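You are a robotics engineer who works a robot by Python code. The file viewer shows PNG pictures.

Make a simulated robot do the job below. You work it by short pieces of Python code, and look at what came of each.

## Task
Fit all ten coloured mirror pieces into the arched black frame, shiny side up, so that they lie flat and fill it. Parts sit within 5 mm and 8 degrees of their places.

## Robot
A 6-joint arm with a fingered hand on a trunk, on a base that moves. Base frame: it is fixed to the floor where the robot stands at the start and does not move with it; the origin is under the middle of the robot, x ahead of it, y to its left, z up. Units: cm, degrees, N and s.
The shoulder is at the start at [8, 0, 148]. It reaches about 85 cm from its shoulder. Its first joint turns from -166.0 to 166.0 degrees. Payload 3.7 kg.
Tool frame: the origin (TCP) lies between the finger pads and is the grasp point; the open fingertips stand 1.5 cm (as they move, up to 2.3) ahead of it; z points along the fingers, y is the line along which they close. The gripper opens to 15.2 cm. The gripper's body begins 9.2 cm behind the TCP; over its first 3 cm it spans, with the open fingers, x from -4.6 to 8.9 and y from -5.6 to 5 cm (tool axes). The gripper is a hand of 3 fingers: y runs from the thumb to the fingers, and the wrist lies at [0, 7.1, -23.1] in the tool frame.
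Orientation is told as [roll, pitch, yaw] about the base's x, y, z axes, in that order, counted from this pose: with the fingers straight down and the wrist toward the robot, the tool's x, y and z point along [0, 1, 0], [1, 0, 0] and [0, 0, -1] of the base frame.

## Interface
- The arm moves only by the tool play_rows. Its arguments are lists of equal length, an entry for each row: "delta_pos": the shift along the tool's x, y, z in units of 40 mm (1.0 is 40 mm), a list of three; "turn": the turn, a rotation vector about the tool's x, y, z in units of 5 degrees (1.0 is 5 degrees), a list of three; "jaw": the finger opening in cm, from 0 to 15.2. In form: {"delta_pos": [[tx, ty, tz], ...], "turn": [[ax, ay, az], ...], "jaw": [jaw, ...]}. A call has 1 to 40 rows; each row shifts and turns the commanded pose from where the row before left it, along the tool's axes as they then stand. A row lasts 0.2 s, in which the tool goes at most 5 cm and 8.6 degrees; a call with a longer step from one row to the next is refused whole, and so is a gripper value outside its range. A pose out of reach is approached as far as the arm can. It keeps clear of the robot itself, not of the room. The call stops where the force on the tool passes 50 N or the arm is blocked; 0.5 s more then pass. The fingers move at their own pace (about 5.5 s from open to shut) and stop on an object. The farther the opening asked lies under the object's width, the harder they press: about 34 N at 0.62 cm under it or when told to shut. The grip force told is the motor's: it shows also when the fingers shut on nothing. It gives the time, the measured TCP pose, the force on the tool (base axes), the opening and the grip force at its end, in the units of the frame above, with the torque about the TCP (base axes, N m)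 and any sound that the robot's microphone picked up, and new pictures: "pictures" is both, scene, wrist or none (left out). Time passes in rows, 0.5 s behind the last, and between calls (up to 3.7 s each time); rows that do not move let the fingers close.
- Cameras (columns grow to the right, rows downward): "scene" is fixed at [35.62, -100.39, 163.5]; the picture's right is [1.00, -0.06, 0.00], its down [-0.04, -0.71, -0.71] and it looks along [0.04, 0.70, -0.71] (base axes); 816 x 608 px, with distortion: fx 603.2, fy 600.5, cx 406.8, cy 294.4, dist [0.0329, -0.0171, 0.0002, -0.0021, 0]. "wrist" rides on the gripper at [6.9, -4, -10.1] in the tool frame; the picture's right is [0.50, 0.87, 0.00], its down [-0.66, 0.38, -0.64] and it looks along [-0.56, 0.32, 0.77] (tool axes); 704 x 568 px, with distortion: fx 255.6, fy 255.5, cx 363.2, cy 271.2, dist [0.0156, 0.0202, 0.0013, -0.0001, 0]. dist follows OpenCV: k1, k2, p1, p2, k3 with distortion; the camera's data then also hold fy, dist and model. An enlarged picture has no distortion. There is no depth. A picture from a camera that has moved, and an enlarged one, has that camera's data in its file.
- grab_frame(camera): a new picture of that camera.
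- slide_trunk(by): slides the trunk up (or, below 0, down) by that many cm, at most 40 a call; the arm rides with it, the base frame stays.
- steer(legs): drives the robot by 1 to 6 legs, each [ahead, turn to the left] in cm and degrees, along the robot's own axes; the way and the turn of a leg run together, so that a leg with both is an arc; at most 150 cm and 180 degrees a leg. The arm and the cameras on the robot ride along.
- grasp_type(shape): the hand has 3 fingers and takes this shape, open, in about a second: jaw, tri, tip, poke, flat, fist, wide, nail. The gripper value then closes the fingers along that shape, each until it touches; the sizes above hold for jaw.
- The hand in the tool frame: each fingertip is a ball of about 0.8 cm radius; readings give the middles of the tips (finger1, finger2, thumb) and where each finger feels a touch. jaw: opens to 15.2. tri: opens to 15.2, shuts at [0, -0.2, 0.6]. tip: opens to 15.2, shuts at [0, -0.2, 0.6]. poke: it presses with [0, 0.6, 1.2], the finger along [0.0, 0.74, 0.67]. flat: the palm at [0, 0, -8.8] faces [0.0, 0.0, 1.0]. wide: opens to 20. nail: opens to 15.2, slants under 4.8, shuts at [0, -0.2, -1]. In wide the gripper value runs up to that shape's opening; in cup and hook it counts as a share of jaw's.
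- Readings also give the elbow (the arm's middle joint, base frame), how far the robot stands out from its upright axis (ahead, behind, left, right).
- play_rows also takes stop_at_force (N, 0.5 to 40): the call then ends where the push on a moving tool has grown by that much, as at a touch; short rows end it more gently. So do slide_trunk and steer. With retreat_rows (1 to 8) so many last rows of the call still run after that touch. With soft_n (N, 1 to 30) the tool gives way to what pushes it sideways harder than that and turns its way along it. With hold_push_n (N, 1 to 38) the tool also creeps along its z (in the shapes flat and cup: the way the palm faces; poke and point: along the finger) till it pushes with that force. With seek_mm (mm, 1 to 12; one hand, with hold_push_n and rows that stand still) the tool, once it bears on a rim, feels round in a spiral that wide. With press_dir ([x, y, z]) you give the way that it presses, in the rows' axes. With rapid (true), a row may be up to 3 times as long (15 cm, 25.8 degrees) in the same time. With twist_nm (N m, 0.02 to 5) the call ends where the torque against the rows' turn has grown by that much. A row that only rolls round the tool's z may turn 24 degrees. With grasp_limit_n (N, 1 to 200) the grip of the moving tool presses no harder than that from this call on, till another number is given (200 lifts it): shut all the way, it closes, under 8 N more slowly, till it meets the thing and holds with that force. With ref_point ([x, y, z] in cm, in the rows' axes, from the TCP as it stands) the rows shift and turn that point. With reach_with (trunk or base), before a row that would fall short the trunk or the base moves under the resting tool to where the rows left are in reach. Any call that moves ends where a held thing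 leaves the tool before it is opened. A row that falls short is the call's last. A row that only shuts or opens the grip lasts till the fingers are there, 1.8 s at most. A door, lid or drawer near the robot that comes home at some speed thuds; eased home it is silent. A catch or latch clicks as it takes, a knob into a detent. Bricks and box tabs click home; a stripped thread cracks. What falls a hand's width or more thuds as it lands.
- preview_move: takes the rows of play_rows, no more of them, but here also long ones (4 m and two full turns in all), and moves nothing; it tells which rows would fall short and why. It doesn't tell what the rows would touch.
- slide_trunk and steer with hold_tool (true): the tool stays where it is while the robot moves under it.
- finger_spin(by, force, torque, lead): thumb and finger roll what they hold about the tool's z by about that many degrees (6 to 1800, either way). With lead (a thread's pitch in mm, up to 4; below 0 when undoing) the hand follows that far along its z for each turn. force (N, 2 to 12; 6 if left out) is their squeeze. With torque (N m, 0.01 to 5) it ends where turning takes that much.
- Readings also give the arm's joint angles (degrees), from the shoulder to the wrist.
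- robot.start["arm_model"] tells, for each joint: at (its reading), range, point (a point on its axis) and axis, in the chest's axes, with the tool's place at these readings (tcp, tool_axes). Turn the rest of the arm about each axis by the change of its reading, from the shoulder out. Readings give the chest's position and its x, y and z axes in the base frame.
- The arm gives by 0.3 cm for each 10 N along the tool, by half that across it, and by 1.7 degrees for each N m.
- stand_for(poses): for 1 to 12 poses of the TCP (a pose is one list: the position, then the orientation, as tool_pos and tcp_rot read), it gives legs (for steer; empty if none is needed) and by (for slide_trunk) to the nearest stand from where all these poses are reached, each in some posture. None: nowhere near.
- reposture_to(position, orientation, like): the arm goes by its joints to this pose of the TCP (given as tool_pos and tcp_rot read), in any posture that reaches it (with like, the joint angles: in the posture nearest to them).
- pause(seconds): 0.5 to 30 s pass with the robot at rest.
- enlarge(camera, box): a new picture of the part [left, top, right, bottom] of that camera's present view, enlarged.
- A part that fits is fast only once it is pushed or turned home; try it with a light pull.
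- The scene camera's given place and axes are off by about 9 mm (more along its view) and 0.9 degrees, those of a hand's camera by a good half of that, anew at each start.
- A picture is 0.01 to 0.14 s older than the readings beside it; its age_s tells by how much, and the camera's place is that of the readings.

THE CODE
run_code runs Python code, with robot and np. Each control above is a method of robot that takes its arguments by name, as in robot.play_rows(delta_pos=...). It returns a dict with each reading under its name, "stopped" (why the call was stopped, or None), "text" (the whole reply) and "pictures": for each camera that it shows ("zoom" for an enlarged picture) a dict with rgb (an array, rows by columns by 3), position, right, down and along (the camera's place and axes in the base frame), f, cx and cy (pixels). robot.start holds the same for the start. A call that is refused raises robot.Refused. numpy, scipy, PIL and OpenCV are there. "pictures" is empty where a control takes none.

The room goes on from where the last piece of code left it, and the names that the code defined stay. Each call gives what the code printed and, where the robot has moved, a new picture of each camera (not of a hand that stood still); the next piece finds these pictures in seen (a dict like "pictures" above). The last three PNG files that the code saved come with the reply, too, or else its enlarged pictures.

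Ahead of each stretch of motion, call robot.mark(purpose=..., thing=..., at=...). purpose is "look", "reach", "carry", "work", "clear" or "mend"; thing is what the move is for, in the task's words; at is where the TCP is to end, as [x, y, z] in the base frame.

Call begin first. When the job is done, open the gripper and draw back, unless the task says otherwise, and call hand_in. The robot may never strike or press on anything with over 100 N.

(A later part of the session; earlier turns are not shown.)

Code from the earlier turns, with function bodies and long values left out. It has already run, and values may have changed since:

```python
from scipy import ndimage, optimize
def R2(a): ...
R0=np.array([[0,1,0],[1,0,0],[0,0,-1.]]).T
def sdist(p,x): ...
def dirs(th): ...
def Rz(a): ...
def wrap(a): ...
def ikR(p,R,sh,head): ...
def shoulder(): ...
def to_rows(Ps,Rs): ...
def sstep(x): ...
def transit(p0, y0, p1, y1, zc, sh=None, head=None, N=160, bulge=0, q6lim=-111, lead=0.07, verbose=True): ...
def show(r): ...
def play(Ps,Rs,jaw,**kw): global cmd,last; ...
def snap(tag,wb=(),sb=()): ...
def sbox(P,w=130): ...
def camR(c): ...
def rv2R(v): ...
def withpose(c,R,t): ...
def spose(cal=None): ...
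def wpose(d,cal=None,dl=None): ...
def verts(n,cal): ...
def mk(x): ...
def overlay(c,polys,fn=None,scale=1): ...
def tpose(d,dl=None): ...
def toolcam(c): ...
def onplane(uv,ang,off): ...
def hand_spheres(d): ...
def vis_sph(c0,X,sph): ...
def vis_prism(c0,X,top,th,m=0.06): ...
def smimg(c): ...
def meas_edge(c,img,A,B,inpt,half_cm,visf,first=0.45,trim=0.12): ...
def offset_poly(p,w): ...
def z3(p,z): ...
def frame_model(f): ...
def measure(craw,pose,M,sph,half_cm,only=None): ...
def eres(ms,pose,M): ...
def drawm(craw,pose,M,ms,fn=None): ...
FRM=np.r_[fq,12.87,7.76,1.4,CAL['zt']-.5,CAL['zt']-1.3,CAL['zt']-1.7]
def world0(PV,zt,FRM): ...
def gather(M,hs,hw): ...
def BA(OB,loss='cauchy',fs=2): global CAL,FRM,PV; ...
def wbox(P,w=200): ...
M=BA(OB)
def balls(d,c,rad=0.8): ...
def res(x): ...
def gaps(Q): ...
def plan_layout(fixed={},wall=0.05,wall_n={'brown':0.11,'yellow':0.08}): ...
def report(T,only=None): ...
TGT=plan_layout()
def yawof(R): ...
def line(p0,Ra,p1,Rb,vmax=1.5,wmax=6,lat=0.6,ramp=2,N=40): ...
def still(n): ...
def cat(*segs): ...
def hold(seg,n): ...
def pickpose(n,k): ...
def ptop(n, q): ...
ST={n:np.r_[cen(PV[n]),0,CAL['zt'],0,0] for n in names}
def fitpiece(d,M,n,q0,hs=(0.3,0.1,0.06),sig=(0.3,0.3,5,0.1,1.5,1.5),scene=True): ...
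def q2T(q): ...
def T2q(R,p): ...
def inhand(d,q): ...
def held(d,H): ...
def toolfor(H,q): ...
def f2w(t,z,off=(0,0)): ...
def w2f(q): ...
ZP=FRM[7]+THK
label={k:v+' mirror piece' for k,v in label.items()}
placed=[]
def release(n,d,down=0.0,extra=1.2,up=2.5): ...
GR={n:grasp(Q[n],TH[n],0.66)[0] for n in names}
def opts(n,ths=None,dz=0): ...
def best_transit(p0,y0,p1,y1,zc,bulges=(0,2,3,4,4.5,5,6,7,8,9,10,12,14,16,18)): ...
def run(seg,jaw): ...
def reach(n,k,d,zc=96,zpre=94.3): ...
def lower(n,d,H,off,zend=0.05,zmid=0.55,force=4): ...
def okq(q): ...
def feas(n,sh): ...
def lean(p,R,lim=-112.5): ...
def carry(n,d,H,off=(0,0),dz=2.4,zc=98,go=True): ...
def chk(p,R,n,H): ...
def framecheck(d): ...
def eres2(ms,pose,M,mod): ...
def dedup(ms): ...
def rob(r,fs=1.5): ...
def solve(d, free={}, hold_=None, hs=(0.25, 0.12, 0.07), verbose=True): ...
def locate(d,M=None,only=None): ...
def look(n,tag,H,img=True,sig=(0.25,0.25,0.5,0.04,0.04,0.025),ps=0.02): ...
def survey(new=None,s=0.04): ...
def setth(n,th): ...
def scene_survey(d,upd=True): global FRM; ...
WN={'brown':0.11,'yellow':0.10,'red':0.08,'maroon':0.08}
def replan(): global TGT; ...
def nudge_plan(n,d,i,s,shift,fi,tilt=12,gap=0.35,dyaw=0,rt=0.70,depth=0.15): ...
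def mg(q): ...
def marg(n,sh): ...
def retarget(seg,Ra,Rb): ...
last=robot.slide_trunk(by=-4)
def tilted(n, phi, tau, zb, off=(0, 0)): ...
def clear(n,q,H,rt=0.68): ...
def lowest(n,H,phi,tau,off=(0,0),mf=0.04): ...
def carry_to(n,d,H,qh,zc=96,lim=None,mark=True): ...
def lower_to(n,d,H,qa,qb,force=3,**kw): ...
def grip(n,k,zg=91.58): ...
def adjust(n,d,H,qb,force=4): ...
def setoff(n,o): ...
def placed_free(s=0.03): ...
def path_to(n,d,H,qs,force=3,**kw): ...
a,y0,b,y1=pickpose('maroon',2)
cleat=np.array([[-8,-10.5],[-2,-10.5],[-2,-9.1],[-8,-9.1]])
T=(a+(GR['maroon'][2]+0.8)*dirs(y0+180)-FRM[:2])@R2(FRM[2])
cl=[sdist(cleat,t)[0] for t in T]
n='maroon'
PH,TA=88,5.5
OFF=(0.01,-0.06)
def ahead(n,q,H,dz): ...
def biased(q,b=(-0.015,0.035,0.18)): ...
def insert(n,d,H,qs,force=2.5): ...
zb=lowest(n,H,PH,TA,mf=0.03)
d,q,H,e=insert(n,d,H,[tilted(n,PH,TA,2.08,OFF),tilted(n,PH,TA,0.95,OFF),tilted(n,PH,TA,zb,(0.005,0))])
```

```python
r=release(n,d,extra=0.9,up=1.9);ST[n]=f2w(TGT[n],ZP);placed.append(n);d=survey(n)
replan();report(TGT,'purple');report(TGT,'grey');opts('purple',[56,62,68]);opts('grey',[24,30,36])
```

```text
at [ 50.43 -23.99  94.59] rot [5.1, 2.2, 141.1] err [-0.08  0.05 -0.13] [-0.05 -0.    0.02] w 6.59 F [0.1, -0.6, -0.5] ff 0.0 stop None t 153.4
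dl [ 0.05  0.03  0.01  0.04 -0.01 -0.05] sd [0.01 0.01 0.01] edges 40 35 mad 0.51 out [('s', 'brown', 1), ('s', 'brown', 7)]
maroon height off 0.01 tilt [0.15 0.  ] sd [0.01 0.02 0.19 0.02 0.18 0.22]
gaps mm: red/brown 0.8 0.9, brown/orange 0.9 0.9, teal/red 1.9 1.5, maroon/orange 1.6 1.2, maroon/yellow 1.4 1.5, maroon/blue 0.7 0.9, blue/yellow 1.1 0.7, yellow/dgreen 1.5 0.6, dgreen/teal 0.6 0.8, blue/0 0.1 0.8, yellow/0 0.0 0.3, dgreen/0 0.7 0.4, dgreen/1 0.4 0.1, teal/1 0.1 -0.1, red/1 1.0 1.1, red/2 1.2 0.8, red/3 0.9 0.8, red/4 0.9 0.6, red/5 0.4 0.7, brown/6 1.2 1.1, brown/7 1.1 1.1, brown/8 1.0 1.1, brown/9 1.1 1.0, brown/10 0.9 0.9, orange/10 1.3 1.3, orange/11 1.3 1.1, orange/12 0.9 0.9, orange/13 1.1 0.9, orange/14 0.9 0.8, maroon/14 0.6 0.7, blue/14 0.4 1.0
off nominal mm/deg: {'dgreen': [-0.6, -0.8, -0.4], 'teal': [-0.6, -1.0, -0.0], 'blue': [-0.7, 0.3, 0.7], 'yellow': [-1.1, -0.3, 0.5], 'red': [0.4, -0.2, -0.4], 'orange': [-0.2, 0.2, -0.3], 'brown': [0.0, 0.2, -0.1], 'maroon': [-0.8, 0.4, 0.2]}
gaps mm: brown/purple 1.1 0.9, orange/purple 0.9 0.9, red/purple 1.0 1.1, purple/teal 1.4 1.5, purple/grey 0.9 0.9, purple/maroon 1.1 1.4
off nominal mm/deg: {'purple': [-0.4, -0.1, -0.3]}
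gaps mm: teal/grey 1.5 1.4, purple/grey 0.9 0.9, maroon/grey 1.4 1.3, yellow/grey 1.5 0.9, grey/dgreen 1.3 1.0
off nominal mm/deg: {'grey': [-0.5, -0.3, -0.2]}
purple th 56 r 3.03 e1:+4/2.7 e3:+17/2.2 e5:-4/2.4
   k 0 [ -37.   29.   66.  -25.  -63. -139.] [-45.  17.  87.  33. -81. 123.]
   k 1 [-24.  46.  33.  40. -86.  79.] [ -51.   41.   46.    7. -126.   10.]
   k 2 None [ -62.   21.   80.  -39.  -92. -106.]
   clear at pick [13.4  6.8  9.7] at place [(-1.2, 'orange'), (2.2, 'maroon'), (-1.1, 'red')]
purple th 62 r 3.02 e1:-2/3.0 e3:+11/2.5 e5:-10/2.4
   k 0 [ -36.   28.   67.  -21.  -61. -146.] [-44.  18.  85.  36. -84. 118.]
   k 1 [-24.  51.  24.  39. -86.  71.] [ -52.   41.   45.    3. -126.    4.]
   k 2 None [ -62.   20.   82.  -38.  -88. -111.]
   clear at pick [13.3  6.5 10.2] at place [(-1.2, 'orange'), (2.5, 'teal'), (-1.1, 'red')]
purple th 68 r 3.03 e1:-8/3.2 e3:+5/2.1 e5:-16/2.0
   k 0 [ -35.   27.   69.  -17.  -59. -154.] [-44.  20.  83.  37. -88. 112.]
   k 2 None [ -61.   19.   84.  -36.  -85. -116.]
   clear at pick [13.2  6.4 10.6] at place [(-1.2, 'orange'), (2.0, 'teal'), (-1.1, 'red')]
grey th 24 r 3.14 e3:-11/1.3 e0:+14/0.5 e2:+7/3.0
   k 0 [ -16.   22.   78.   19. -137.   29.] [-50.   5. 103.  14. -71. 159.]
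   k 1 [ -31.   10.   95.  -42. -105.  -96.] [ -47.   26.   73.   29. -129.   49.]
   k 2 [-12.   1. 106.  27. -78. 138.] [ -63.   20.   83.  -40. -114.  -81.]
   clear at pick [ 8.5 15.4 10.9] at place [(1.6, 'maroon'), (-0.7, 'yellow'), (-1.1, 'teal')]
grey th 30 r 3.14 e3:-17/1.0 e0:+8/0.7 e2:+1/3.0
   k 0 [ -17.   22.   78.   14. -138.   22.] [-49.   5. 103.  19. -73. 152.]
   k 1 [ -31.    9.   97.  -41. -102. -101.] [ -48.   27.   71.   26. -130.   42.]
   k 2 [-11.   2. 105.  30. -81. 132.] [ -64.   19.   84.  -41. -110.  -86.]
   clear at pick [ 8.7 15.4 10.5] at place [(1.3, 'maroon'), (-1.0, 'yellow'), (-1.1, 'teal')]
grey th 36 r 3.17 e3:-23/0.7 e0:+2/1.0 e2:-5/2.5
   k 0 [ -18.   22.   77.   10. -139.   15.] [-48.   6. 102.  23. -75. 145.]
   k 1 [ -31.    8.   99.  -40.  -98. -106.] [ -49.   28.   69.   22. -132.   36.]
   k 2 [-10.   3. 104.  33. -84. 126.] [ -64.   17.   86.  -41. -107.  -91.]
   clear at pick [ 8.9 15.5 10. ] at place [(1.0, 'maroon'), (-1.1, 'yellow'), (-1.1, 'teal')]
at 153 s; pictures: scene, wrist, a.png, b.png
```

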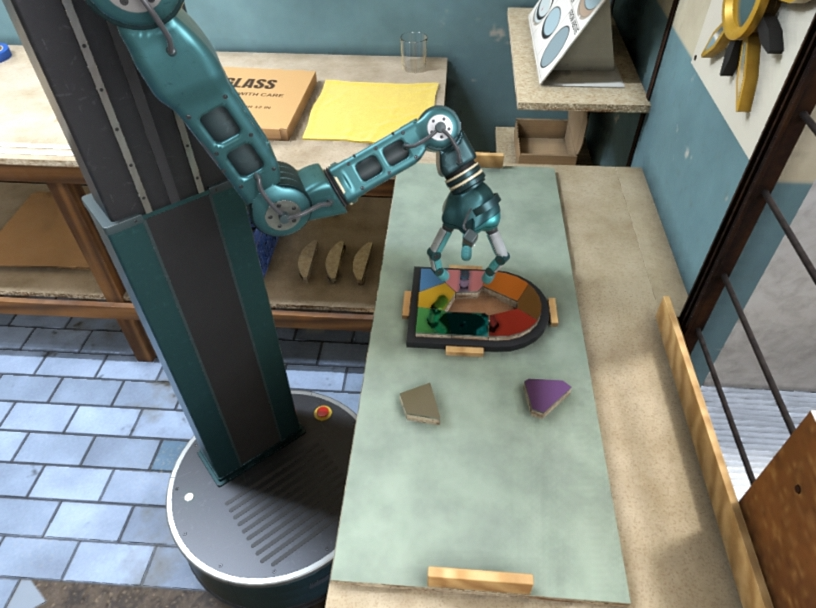

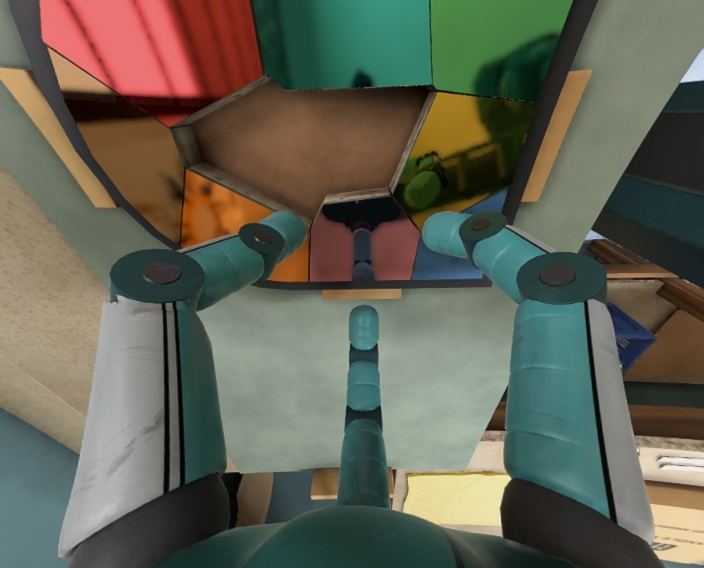

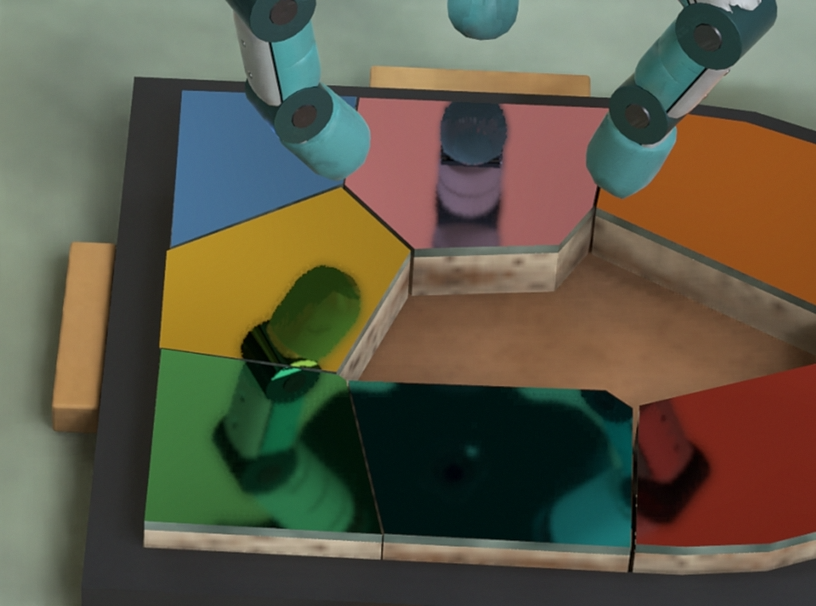

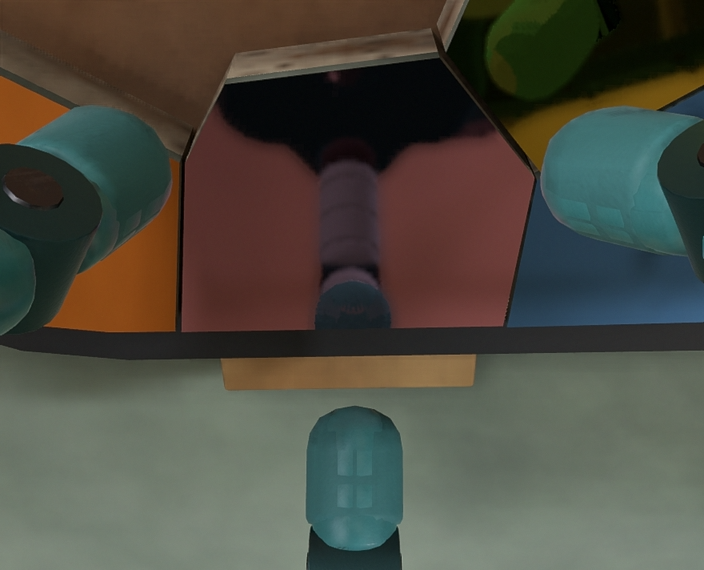

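```python
n='purple';setth(n,58)
reach(n,0,d,zc=95.5);d,q,H=grip(n,0,zg=91.63)
assert all(t is not None for t in last['touch']) and 0.25<H[1][2]<0.6
def centre(n,H):
    def f(x):
        q=f2w(TGT[n]+x*[1,1,10],ZP+1.0);P=ptop(n,q)[:,:2];g=[]
        for m in placed:
            Pm=M[m][:,:2];g+=[sdist(Pm,v)[0] for v in P]+[sdist(P,v)[0] for v in Pm]
        return np.log(np.exp(-np.array(g)/0.015).sum())
    x=optimize.minimize(f,np.zeros(3),method='Nelder-Mead',options=dict(initial_simplex=np.r_[np.zeros((1,3)),0.03*np.eye(3)])).x*[1,1,10]
    TGT[n]=TGT[n]+x;print('centre',x,clear(n,f2w(TGT[n],ZP+1.0),H)[0])
carry_to(n,d,H,f2w(TGT[n],ZP+2.4),zc=98.5)
d,q,H=look(n,'hover',H);centre(n,H)
d,q,H,e=path_to(n,d,H,[f2w(TGT[n],ZP+1.92)],grasp_limit_n=4);print(ahead(n,q,H,1.0))
```

```text
bulge 0 tilt 0 rows 9 q [ -69.   10.   72.  -31.  -87. -144.] [ -37.   29.  103.  -23.  -68. -132.]
at [ 59.   -48.04  94.13] rot [-0.2, -0.5, 127.3] err [-0.02  0.12 -0.17] [ 0.52  0.14 -0.21] w 6.17 F [0.9, 0.2, -1.0] ff 0.0 stop None t 155.6
dl [ 0.05  0.08 -0.06  0.05  0.06 -0.01] sd [0.01 0.01 0.02] edges 32 0 mad 0.37 out []
at [ 58.98 -47.88  91.56] rot [0.1, 0.5, 127.7] err [-0.04  0.28 -0.07] [-0.46 -0.23  0.19] w 4.56 F [-0.3, 0.3, 0.9] ff 8.0 stop None t 158.2
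[[2.15, 1.14, 0.59], [-2.18, 1.0, 0.55], [-0.04, -2.46, 0.73]] [[2.48, 1.49, 0.55], [-2.53, 1.52, 0.53], [-0.06, -3.03, 0.64]] [6.57, -21.58, 143.92]
dl [-0.03  0.01  0.05 -0.05  0.08  0.06] sd [0.02 0.02 0.02] edges 21 4 mad 0.32 out []
tool off [ 0.02  0.07 -0.04] moved [-0.01 -0.01 -0.22  0.02  0.18  0.22] in hand [-0.03 -0.31  0.41]
bulge 0 tilt 46 rows 38 q [ -47.   11.   67.  -43. -111. -144.] [-37.  29. 106.  44. -63. 125.]
q6 min -110.7 q4 min 67.0 end [-44.27  17.64   0.    90.92  34.78 -86.56 123.92]
lowest corner [89.5 90.8 93.4 94.9 95.5 95.8 95.8 95.7 95.5 95.4 95.2 95.  94.9 94.8 94.6 94.5 94.5 94.5 94.7 94.8 95.1 95.2 94.8 94.5 94.3 94.2 94.2 94.3 94.4 94.6 94.8
 95.  95.1 95.2 95.1 94.9 94.5 93.7 92.4]
at [ 54.69 -29.98  94.4 ] rot [0.2, 0.6, -129.8] err [-0.12 -0.19 -0.08] [-0.19 -0.07 -0.05] w 4.53 F [0.1, -0.2, -0.9] ff 8.0 stop None t 166.3
[[2.08, 0.99, 0.6], [-2.07, 1.11, 0.65], [0.01, -2.41, 0.73]] [[2.48, 1.49, 0.55], [-2.53, 1.52, 0.53], [-0.06, -3.03, 0.64]]
dl [-0.12  0.05  0.06 -0.03  0.02  0.07] sd [0.01 0.01 0.01] edges 56 41 mad 0.52 out [('w', 'dgreen', 3), ('s', 'purple', 3), ('s', 'dgreen', 3)]
 slip [-0.31  0.36  0.13 -0.01 -0.01  0.01] [0, 2, 3, 4] [1, 2, 3, 4, 5]
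tool [ 54.74 -29.94  94.49] piece-target [-0.05 -0.14 -0.15] above seat 2.40 tilt [-0.64 -0.12]
centre [-0.02 -0.01  0.03] {'teal': 1.0, 'red': 1.0, 'orange': 1.1, 'brown': 1.1, 'maroon': 1.0}
at [ 54.72 -29.79  93.96] rot [-0.3, 1.3, -129.9] err [-0.07  0.02 -0.05] [ 0.2  -0.21 -0.31] w 4.43 F [0.9, 0.7, 0.1] ff 4.1 stop None t 167.4
[[2.1, 1.17, 0.64], [-2.08, 1.01, 0.7], [-0.04, -2.38, 0.85]] [[2.5, 1.5, 0.6], [-2.59, 1.55, 0.6], [-0.06, -3.03, 0.64]] [-0.01, 0.01, 0.01]
dl [-0.03 -0.05  0.07 -0.01 -0.02 -0.01] sd [0.01 0.01 0.01] edges 57 42 mad 0.52 out [('w', 'dgreen', 3), ('w', 'orange', 5), ('s', 'dgreen', 3)]
 slip [ 0.09  0.31 -0.04 -0.    0.02  0.06] [0, 2, 3, 4] [1, 2, 3, 4, 5]
tool [ 54.78 -29.78  93.99] piece-target [-0.02  0.01 -0.08] above seat 1.85 tilt [ 0.06 -0.49]
off plan [-0.02  0.01 -0.08 -0.07  0.06 -0.49] ({}, array([1.88, 1.88, 1.84, 1.83, 1.83, 1.83]), array([0.99, 2.16, 1.11]))
({'teal': 1.0, 'red': 1.2, 'orange': 1.0, 'brown': 1.1, 'maroon': 0.9}, array([0.88, 0.88, 0.84, 0.83, 0.83, 0.83]), array([-0.01,  1.7 ,  0.11]))
at 167 s; pictures: scene, wrist, a.png, b.png
```

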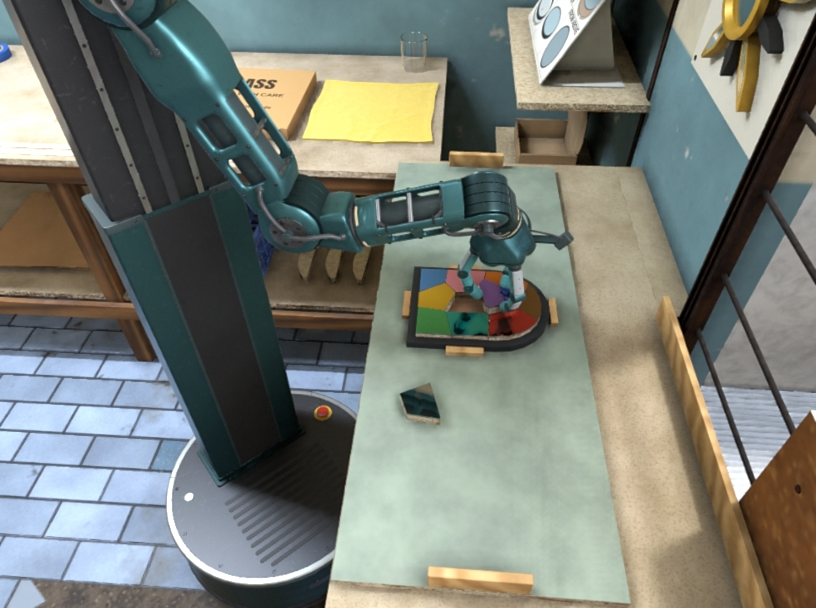

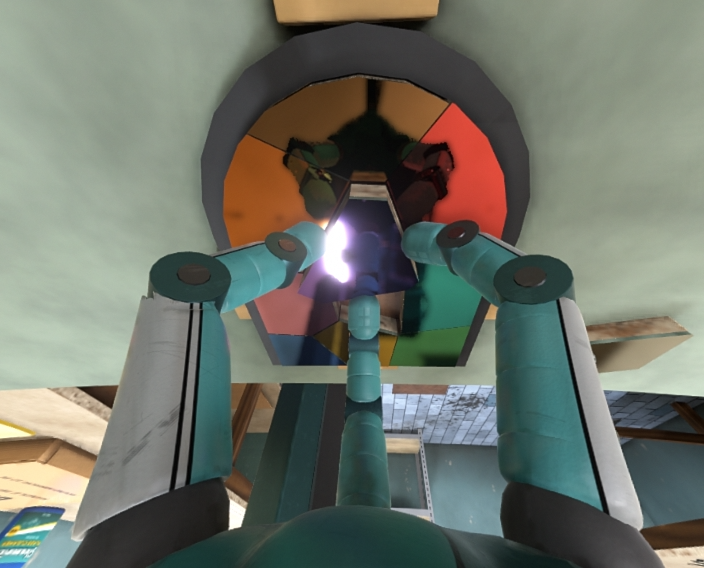

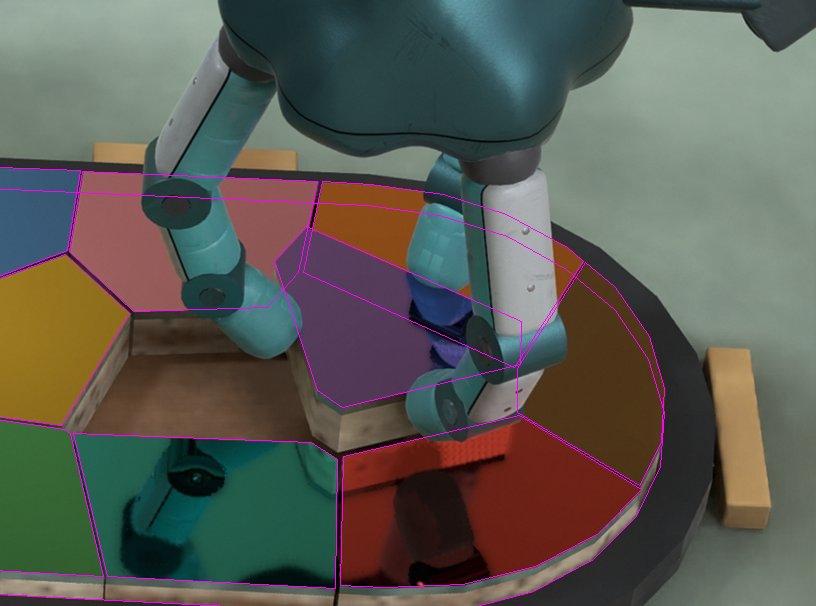

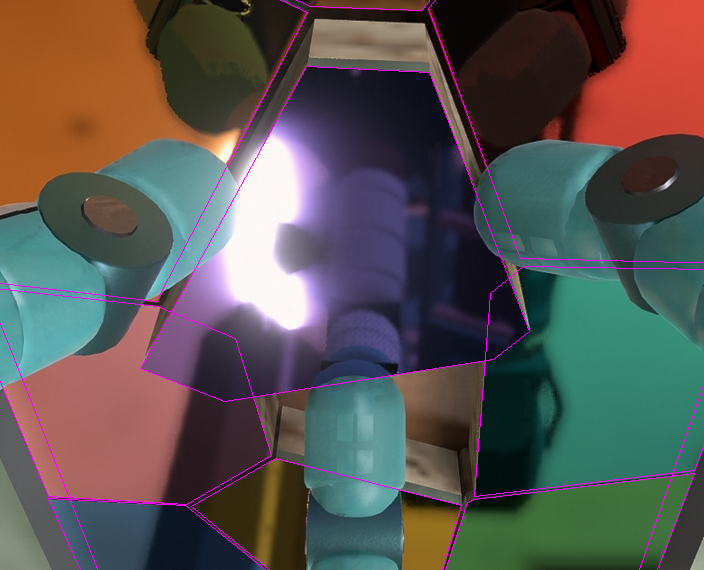

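```python
def biased(q,b=None): return q
def shifted(q,du,dv,z): q=q.copy();q[:2]+=R2(FRM[2])@np.array([du,dv]);q[3]=ZP+z;return q
d,q,H,e=insert(n,d,H,[shifted(q,0,0,1.74),shifted(q,0,0,1.36),shifted(q,0.14,0.0,0.94)])
o,bz,fc=clear(n,q,H)
if bz.max()<1.1 and abs(e[:2]).max()<0.1:
    r=release(n,d,extra=0.9,up=1.9);ST[n]=q;placed.append(n);d=survey(n)
    replan();report(TGT,'grey')
```

```text
at [ 54.96 -29.76  93.13] rot [-0.2, 1.3, -129.8] err [0.04 0.04 0.05] [-0.04 -0.09 -0.09] w 4.46 F [0.2, -0.1, -0.1] ff 4.0 stop None t 168.9
[[2.06, 1.12, 0.71], [-2.03, 1.02, 0.78], [0.01, -2.39, 0.79]] [[2.5, 1.5, 0.6], [-2.59, 1.55, 0.6], [-0.06, -3.03, 0.64]] [0.02, 0.0, 0.03]
dl [ 0.09  0.01 -0.02  0.05  0.1   0.01] sd [0.01 0.01 0.01] edges 56 40 mad 0.49 out [('w', 'Fi', 8), ('s', 'purple', 3), ('s', 'brown', 1), ('s', 'dgreen', 3)]
 slip [-0.11 -0.4   0.06 -0.01  0.   -0.  ] [0, 2, 3, 4] [1, 2, 3, 4, 5]
tool [ 54.95 -29.79  93.12] piece-target [ 0.14  0.03 -0.07] above seat 0.98 tilt [ 0.2  -0.16]
off plan [0.03 0.01 0.01 0.04 0.14 0.33] ({'teal': 2.1, 'red': 0.7, 'orange': 0.0, 'brown': -0.2, 'maroon': 2.2}, array([0.99, 0.99, 0.99, 0.98, 0.97, 0.97]), array([0.13, 1.74, 0.24]))
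at [ 54.97 -29.69  94.99] rot [-0.3, 1.4, -129.7] err [ 0.02  0.1  -0.03] [ 0.13 -0.03 -0.05] w 5.33 F [-0.1, -0.1, 0.5] ff 0.0 stop None t 170.8
dl [ 0.07  0.02  0.02 -0.03  0.1  -0.12] sd [0.01 0.01 0.01] edges 59 40 mad 0.49 out [('w', 'dgreen', 3), ('s', 'dgreen', 3)]
purple height off 0.00 tilt [ 0.19 -0.13] sd [0.01 0.02 0.16 0.01 0.15 0.25]
gaps mm: red/brown 1.0 1.0, brown/orange 1.3 1.2, brown/purple 1.5 1.3, orange/purple 1.7 1.7, red/purple 0.6 0.7, purple/teal 0.5 0.6, teal/red 1.8 1.6, purple/maroon 1.4 1.7, maroon/orange 1.4 1.1, maroon/yellow 1.4 1.5, maroon/blue 0.6 0.8, blue/yellow 1.1 0.7, yellow/dgreen 1.4 0.6, dgreen/teal 0.9 1.0, blue/0 0.1 0.8, yellow/0 0.0 0.2, dgreen/0 0.8 0.4, dgreen/1 0.5 0.1, teal/1 0.2 -0.1, red/1 0.7 0.8, red/2 0.9 0.6, red/3 0.6 0.6, red/4 0.6 0.3, red/5 0.1 0.5, brown/6 0.8 0.8, brown/7 0.8 0.8, brown/8 0.7 0.8, brown/9 0.8 0.8, brown/10 0.7 0.8, orange/10 1.3 1.3, orange/11 1.3 1.1, orange/12 0.9 0.8, orange/13 1.0 0.8, orange/14 0.8 0.7, maroon/14 0.6 0.7, blue/14 0.3 1.0
off nominal mm/deg: {'dgreen': [-0.5, -0.8, -0.4], 'teal': [-0.3, -1.0, -0.1], 'blue': [-0.7, 0.4, 0.8], 'yellow': [-1.1, -0.3, 0.4], 'red': [0.7, -0.4, -0.2], 'orange': [-0.3, 0.3, -0.2], 'brown': [0.3, 0.2, 0.1], 'maroon': [-0.8, 0.4, 0.2], 'purple': [-0.5, -0.9, -0.1]}
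gaps mm: teal/grey 1.4 1.4, purple/grey 0.8 0.7, maroon/grey 1.4 1.2, yellow/grey 1.3 0.7, grey/dgreen 1.3 0.8
off nominal mm/deg: {'grey': [-0.7, -0.2, -0.1]}
at 171 s; pictures: scene, wrist, a.png, b.png
```

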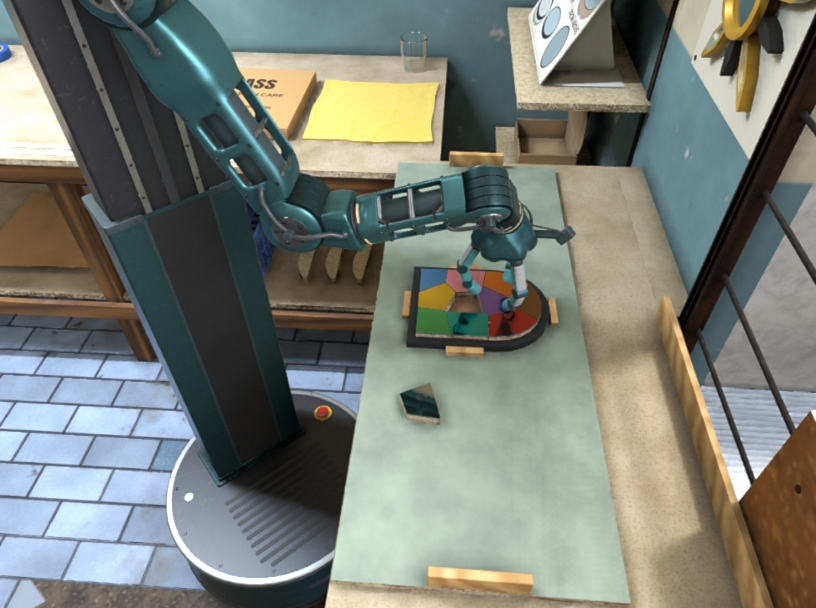

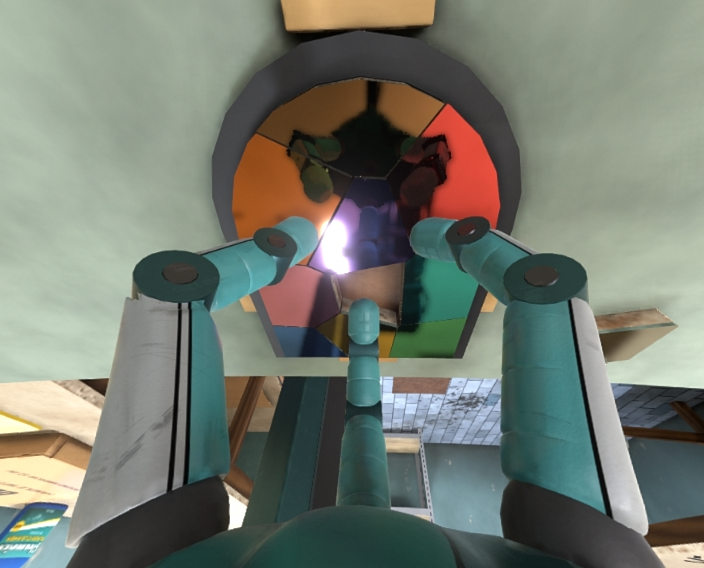

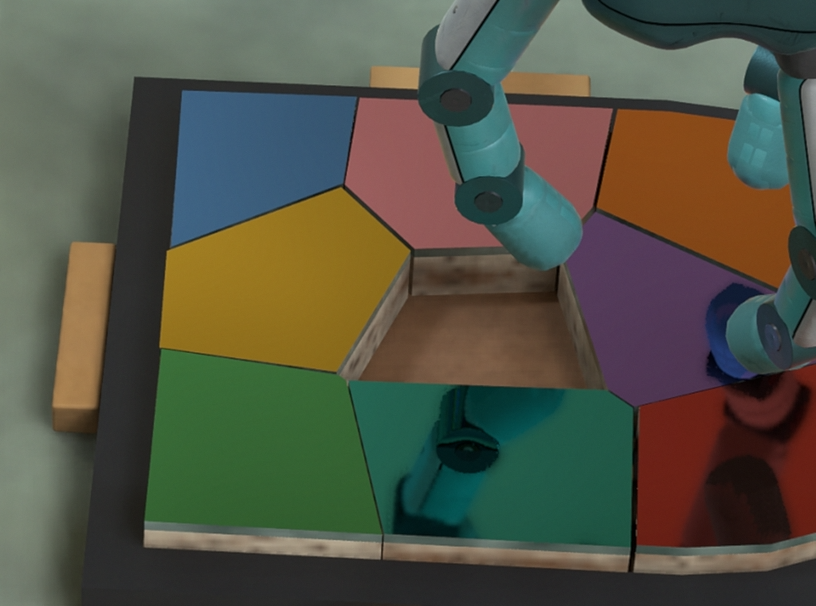

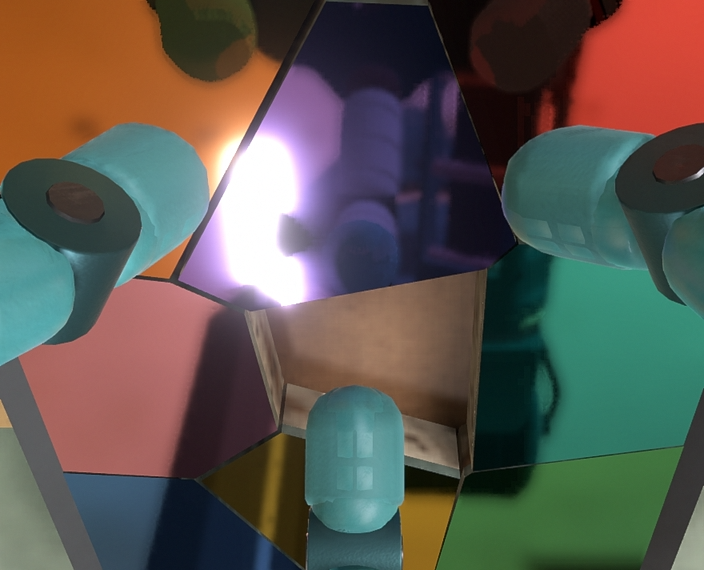

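```python
s1,s2,s3=nudge_plan('purple',d,3,2.5,(0.19,0.08),1,gap=0.3)
sh,head=shoulder();Qs=np.array([ikR(p_,R_,sh,head) for p_,R_ in zip(*cat(s1,s2))]);assert Qs[:,5].min()>-112
robot.mark(purpose='work',thing=label['purple'],at=np.round(s2[0][-1],1).tolist())
r=play(*cat(s1,s2),jaw=last['gripper_width'],stop_at_force=2.5);print(r.get('touch'))
ST['purple']=shifted(ST['purple'],0.19,0.08,0);d=survey('purple',s=0.05)
replan();report(TGT,'grey')
```

```text
[2.64 2.66 2.68] [-0.95  1.12 -1.11] [-43.94  17.94   0.    91.26  35.51 -87.13 124.15]
[2.37 2.23 2.4 ] [-1.01  1.11 -1.07] [-43.93  16.72   0.    92.19  35.46 -85.58 123.  ]
[2.17 1.64 2.15] [-1.16  1.08 -0.97] [-43.92  13.9    0.    94.9   35.42 -82.27 120.55]
[1.98 1.06 1.92] [-1.3   1.03 -0.86] [-43.9   11.11   0.    97.16  35.56 -78.63 117.83]
[1.35 0.25 1.28] [-1.37  1.   -0.81] [-43.89   9.61   0.    97.14  35.88 -75.83 115.72]
[ 0.95 -0.15  0.88] [-1.37  1.   -0.81] [-43.89   9.51   0.    96.4   36.01 -75.14 115.21]
[ 0.95 -0.15  0.88] [-1.37  0.87 -0.91] [-43.98   9.7    0.    96.15  35.98 -75.04 115.24]
[ 0.95 -0.15  0.88] [-1.37  0.75 -1.01] [-44.07   9.89   0.    95.89  35.94 -74.94 115.27]
[ 0.95 -0.15  0.88] [-1.36  0.62 -1.12] [-44.16  10.08   0.    95.63  35.91 -74.83 115.3 ]
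[ 0.95 -0.15  0.88] [-1.36  0.5  -1.22] [-44.25  10.27   0.    95.37  35.88 -74.72 115.33]
at [ 55.38 -29.97  92.79] rot [10.1, 5.6, -129.2] err [-0.02  0.07 -0.03] [-0.17  0.5  -0.02] w 5.37 F [-0.8, 0.7, 0.5] ff 0.0 stop None t 173.0
[None, [-2.5, 1.25, 0.95], None]
dl [ 0.07 -0.04  0.   -0.06  0.07 -0.09] sd [0.01 0.01 0.01] edges 54 41 mad 0.55 out [('s', 'dgreen', 3)]
purple height off 0.01 tilt [ 0.29 -0.1 ] sd [0.01 0.01 0.17 0.02 0.16 0.31]
gaps mm: red/brown 1.5 1.6, brown/orange 1.7 1.7, brown/purple 0.2 -0.0, orange/purple 0.3 -0.0, red/purple 0.5 0.4, purple/teal 2.3 2.4, teal/red 1.8 1.4, purple/maroon 2.8 3.1, maroon/orange 1.5 1.2, maroon/yellow 1.5 1.6, maroon/blue 0.7 0.9, blue/yellow 1.1 0.8, yellow/dgreen 1.4 0.5, dgreen/teal 0.7 0.9, blue/0 0.1 0.7, yellow/0 -0.1 0.2, dgreen/0 0.9 0.5, dgreen/1 0.5 0.1, teal/1 0.1 -0.1, red/1 0.8 0.9, red/2 0.9 0.6, red/3 0.7 0.6, red/4 0.7 0.3, red/5 0.2 0.5, brown/6 0.3 0.2, brown/7 0.1 0.2, brown/8 0.1 0.1, brown/9 0.1 0.1, brown/10 0.1 0.1, orange/10 1.2 1.2, orange/11 1.2 1.1, orange/12 0.9 0.9, orange/13 1.0 0.9, orange/14 0.9 0.8, maroon/14 0.6 0.8, blue/14 0.4 0.9
off nominal mm/deg: {'dgreen': [-0.4, -0.8, -0.4], 'teal': [-0.4, -1.0, -0.1], 'blue': [-0.7, 0.4, 0.7], 'yellow': [-1.2, -0.4, 0.5], 'red': [0.6, -0.4, -0.3], 'orange': [-0.2, 0.2, -0.2], 'brown': [1.0, 0.3, -0.0], 'maroon': [-0.7, 0.4, 0.2], 'purple': [1.5, -0.3, -0.5]}
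gaps mm: teal/grey 1.6 1.4, purple/grey 1.6 1.6, maroon/grey 1.5 1.2, yellow/grey 2.6 1.9, grey/dgreen 1.7 1.7
off nominal mm/deg: {'grey': [0.6, -0.2, -0.3]}
at 173 s; pictures: scene, wrist, a.png, b.png
```

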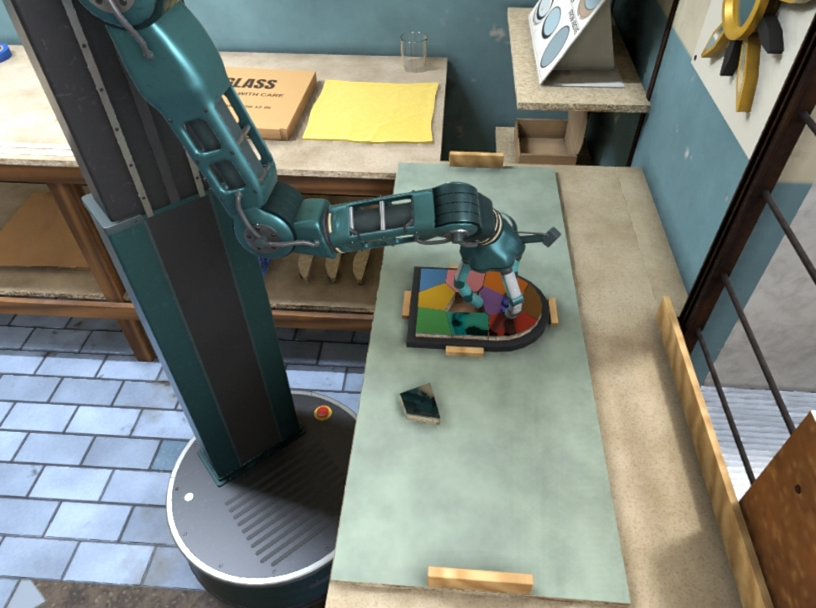

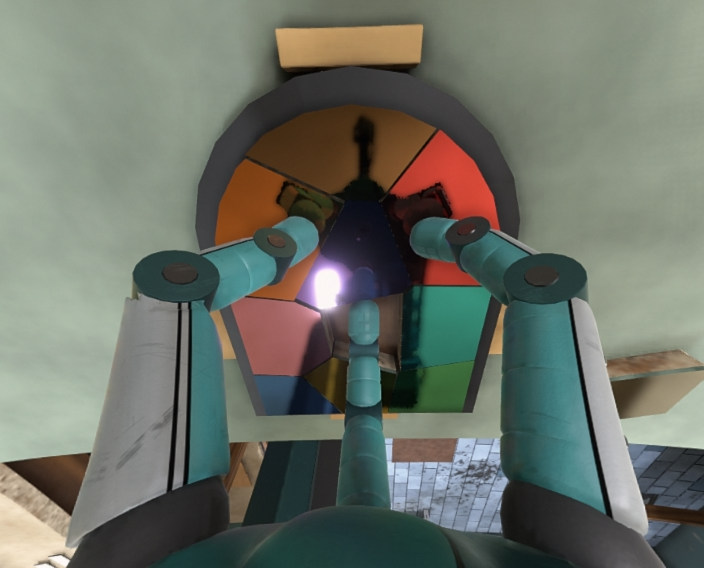

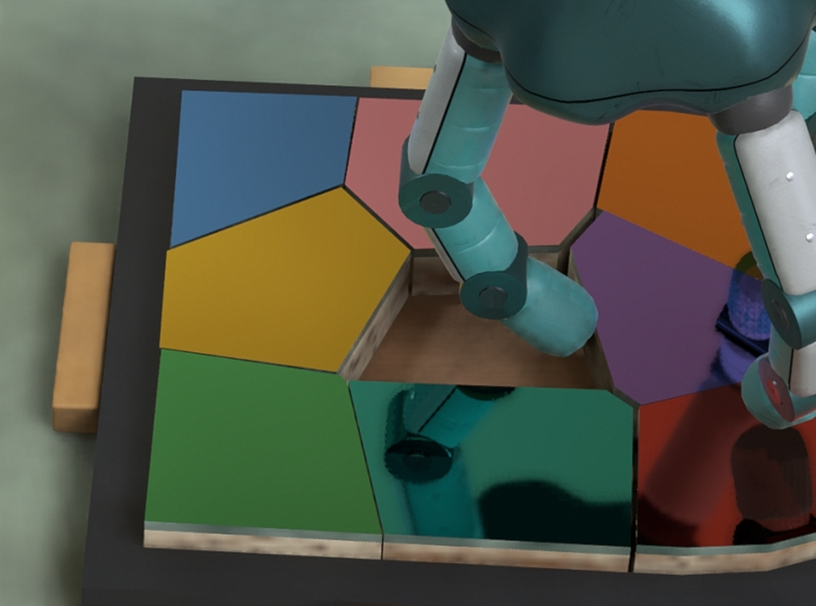

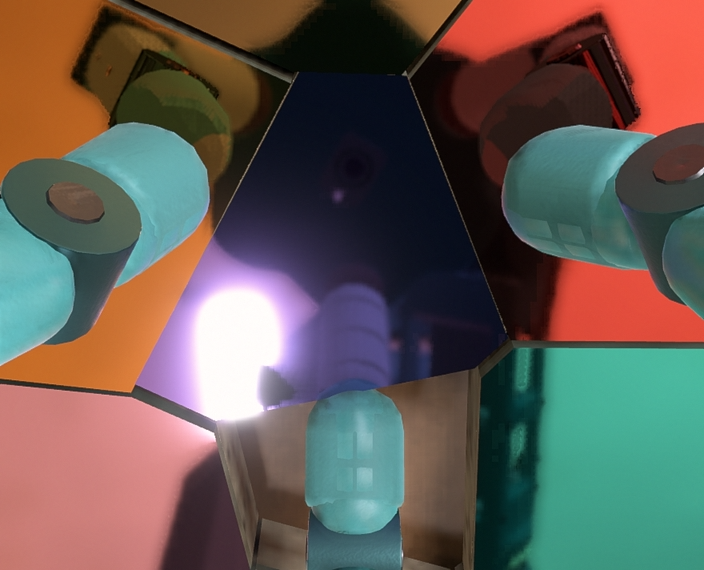

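```python
n='grey';setth(n,33);a,y0,b,y1=pickpose(n,2);R,p=tpose(d)
back=(s3[0]-s3[0][0]+p,np.array([R]*3))
robot.mark(purpose='reach',thing=label[n],at=np.round(np.r_[a,91.6],1).tolist())
seg=cat(back,retarget(best_transit(back[0][-1],yawof(R),np.r_[a,94.3],y0,95.5),R,Rz(y0)@R0))
run(seg,2*(GR[n][2]-0.8)+1.6)
d,q,H=grip(n,2,zg=91.62)
```

```text
bulge 0 tilt 0 rows 8 q [-44.   4.  91.  31. -90. 124.] [-11.  18. 111.  34. -87. 133.]
at [ 40.48 -48.51  94.27] rot [-0.3, 0.4, -170.1] err [ 0.05  0.02 -0.03] [ 0.36 -0.34 -0.2 ] w 6.32 F [0.0, -1.1, 0.1] ff 0.1 stop None t 175.3
dl [0.03 0.   0.03 0.07 0.18 0.09] sd [0.02 0.02 0.02] edges 23 0 mad 0.35 out []
at [ 40.37 -48.46  91.46] rot [0.1, 0.1, -169.6] err [-0.06  0.07 -0.16] [-0.08 -0.12  0.3 ] w 4.71 F [0.3, -0.3, 0.4] ff 7.7 stop None t 177.8
[[2.27, 1.42, 0.63], [-2.05, 1.45, 0.61], [0.03, -2.41, 0.61]] [[2.74, 1.55, 0.6], [-2.57, 1.51, 0.57], [-0.03, -2.98, 0.57]] [6.56, -21.6, 143.92]
dl [0.01 0.01 0.05 0.01 0.01 0.08] sd [0.02 0.02 0.02] edges 19 3 mad 0.25 out []
tool off [-0.03  0.07 -0.11] moved [-0.09 -0.07  1.22  0.02  0.56  0.03] in hand [ 0.34 -0.29  0.33]
at 178 s; pictures: scene, wrist, a.png, b.png
```

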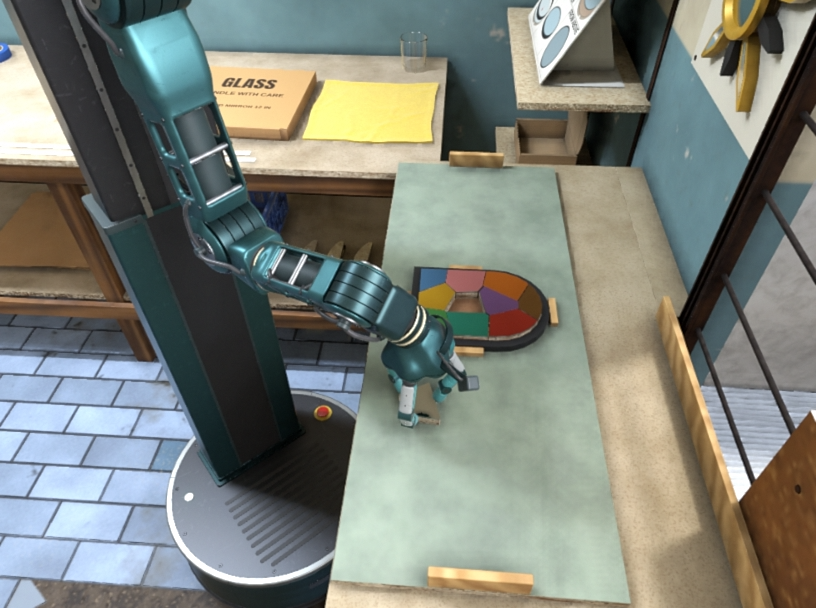

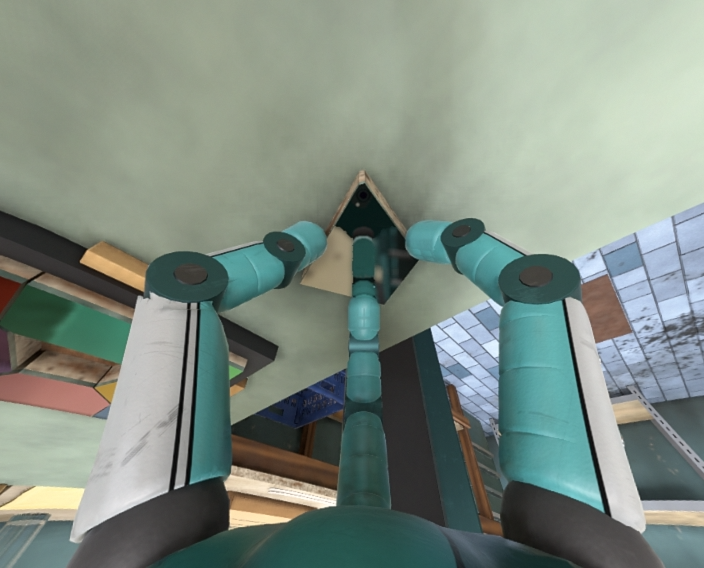

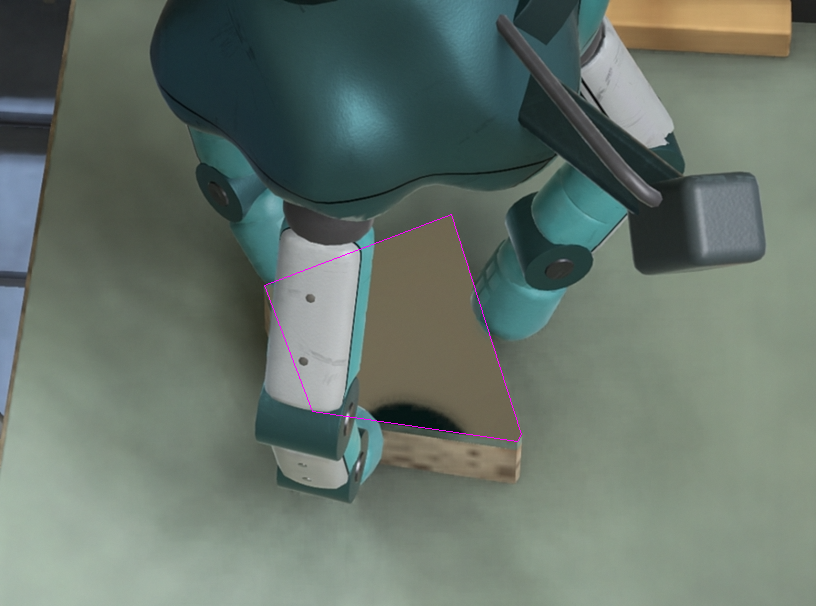

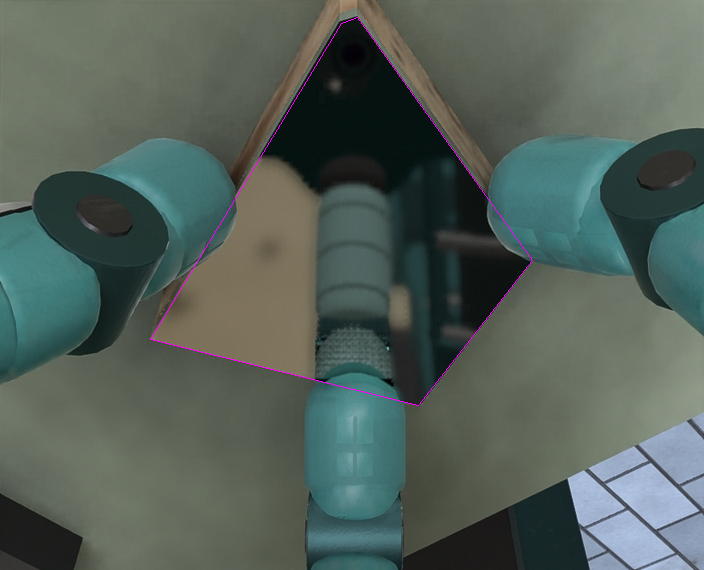

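```python
robot.mark(purpose='carry',thing=label[n],at=np.round(toolfor(H,f2w(TGT[n],ZP+1))[0],1).tolist())
last=robot.slide_trunk(by=3.9);print(last['tool_pos'],last['stopped'],last.get('touch'))
d,q,H=look(n,'up',H,img=False,ps=0.005)
carry_to(n,d,H,f2w(TGT[n],ZP+2.4),zc=98.5,mark=False)
d,q,H=look(n,'hover',H);centre(n,H)
d,q,H,e=path_to(n,d,H,[f2w(TGT[n],ZP+1.92)],grasp_limit_n=4);print(ahead(n,q,H,0.9))
```

```text
[40.37, -48.62, 95.3] None [[2.17, 1.46, 0.58], [-1.98, 1.43, 0.59], [0.0, -2.4, 0.72]]
dl [ 0.    0.07  0.02 -0.02  0.15 -0.01] sd [0.02 0.02 0.02] edges 32 44 mad 0.48 out [('s', 'orange', 6)]
 slip [ 0.   -0.04 -0.05 -0.   -0.   -0.01] [0, 3, 4] [0, 2, 3]
tool [ 40.39 -48.49  95.38] piece-target [ -6.54 -20.42 106.66] above seat 3.39 tilt [0.56 0.07]
bulge 0 tilt 42 rows 36 q [ -63.   -5.   81.  -41. -111.  -87.] [-11.  19. 118.  44. -83. 130.]
q6 min -111.5 q4 min 80.6 end [ -63.25   18.98    0.     80.63  -40.4  -107.25  -85.39]
lowest corner [93.3 94.6 95.5 95.9 96.  96.1 96.1 96.  95.8 95.7 95.5 95.3 95.1 95.  94.9 94.8 94.8 94.8 94.8 95.  95.1 95.3 95.2 94.9 94.7 94.5 94.4 94.4 94.4 94.4 94.4
 94.5 94.5 94.5 94.4 93.7 92.4]
at [ 50.39 -29.22  94.4 ] rot [0.7, 0.0, 83.7] err [-0.02 -0.01  0.01] [-0.04  0.05 -0.02] w 4.56 F [0.6, -0.6, -0.2] ff 8.4 stop None t 186.7
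[[2.17, 1.44, 0.57], [-2.0, 1.41, 0.57], [-0.02, -2.33, 0.61]] [[2.74, 1.55, 0.6], [-2.57, 1.51, 0.57], [-0.03, -2.98, 0.57]]
dl [ 0.03 -0.07 -0.31  0.11  0.04  0.02] sd [0.01 0.01 0.01] edges 46 42 mad 0.60 out [('s', 'dgreen', 3), ('s', 'orange', 6)]
 slip [-0.19  0.29 -0.03  0.02 -0.02  0.  ] [0, 3, 4] [0, 2, 3, 4]
tool [ 50.57 -29.29  94.44] piece-target [ 0.14 -0.08 -0.27] above seat 2.45 tilt [0.26 0.15]
centre [0.02 0.01 0.17] {'dgreen': 1.8, 'teal': 1.4, 'yellow': 2.1, 'maroon': 1.3, 'purple': 1.6}
at [ 50.36 -29.23  93.94] rot [0.6, 0.4, 84.0] err [-0.1  -0.05  0.03] [-0.24  0.26  0.14] w 4.66 F [0.2, 0.7, 0.8] ff 4.6 stop None t 187.8
[[2.21, 1.44, 0.69], [-1.99, 1.43, 0.59], [0.07, -2.38, 0.61]] [[2.74, 1.55, 0.6], [-2.57, 1.51, 0.57], [-0.05, -3.06, 0.55]] [0.0, -0.01, 0.0]
dl [ 0.03 -0.09 -0.03  0.08  0.07  0.03] sd [0.01 0.01 0.01] edges 46 39 mad 0.54 out [('s', 'orange', 6)]
 slip [-0.33  0.3  -0.14  0.   -0.01 -0.  ] [0, 3, 4] [0, 2, 3, 4]
tool [ 50.42 -29.26  93.91] piece-target [-0.03 -0.1   0.43] above seat 1.92 tilt [0.13 0.55]
off plan [-0.03 -0.1   0.43  0.    0.13  0.55] ({}, array([1.94, 1.95, 1.95, 1.89, 1.9 ]), array([0.98, 0.92, 0.98]))
({'dgreen': 0.6, 'teal': 0.2, 'yellow': 2.4, 'maroon': 2.3, 'purple': 2.0}, array([1.04, 1.05, 1.05, 0.99, 1.  ]), array([0.08, 0.02, 0.08]))
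at 188 s; pictures: scene, wrist, a.png, b.png
```

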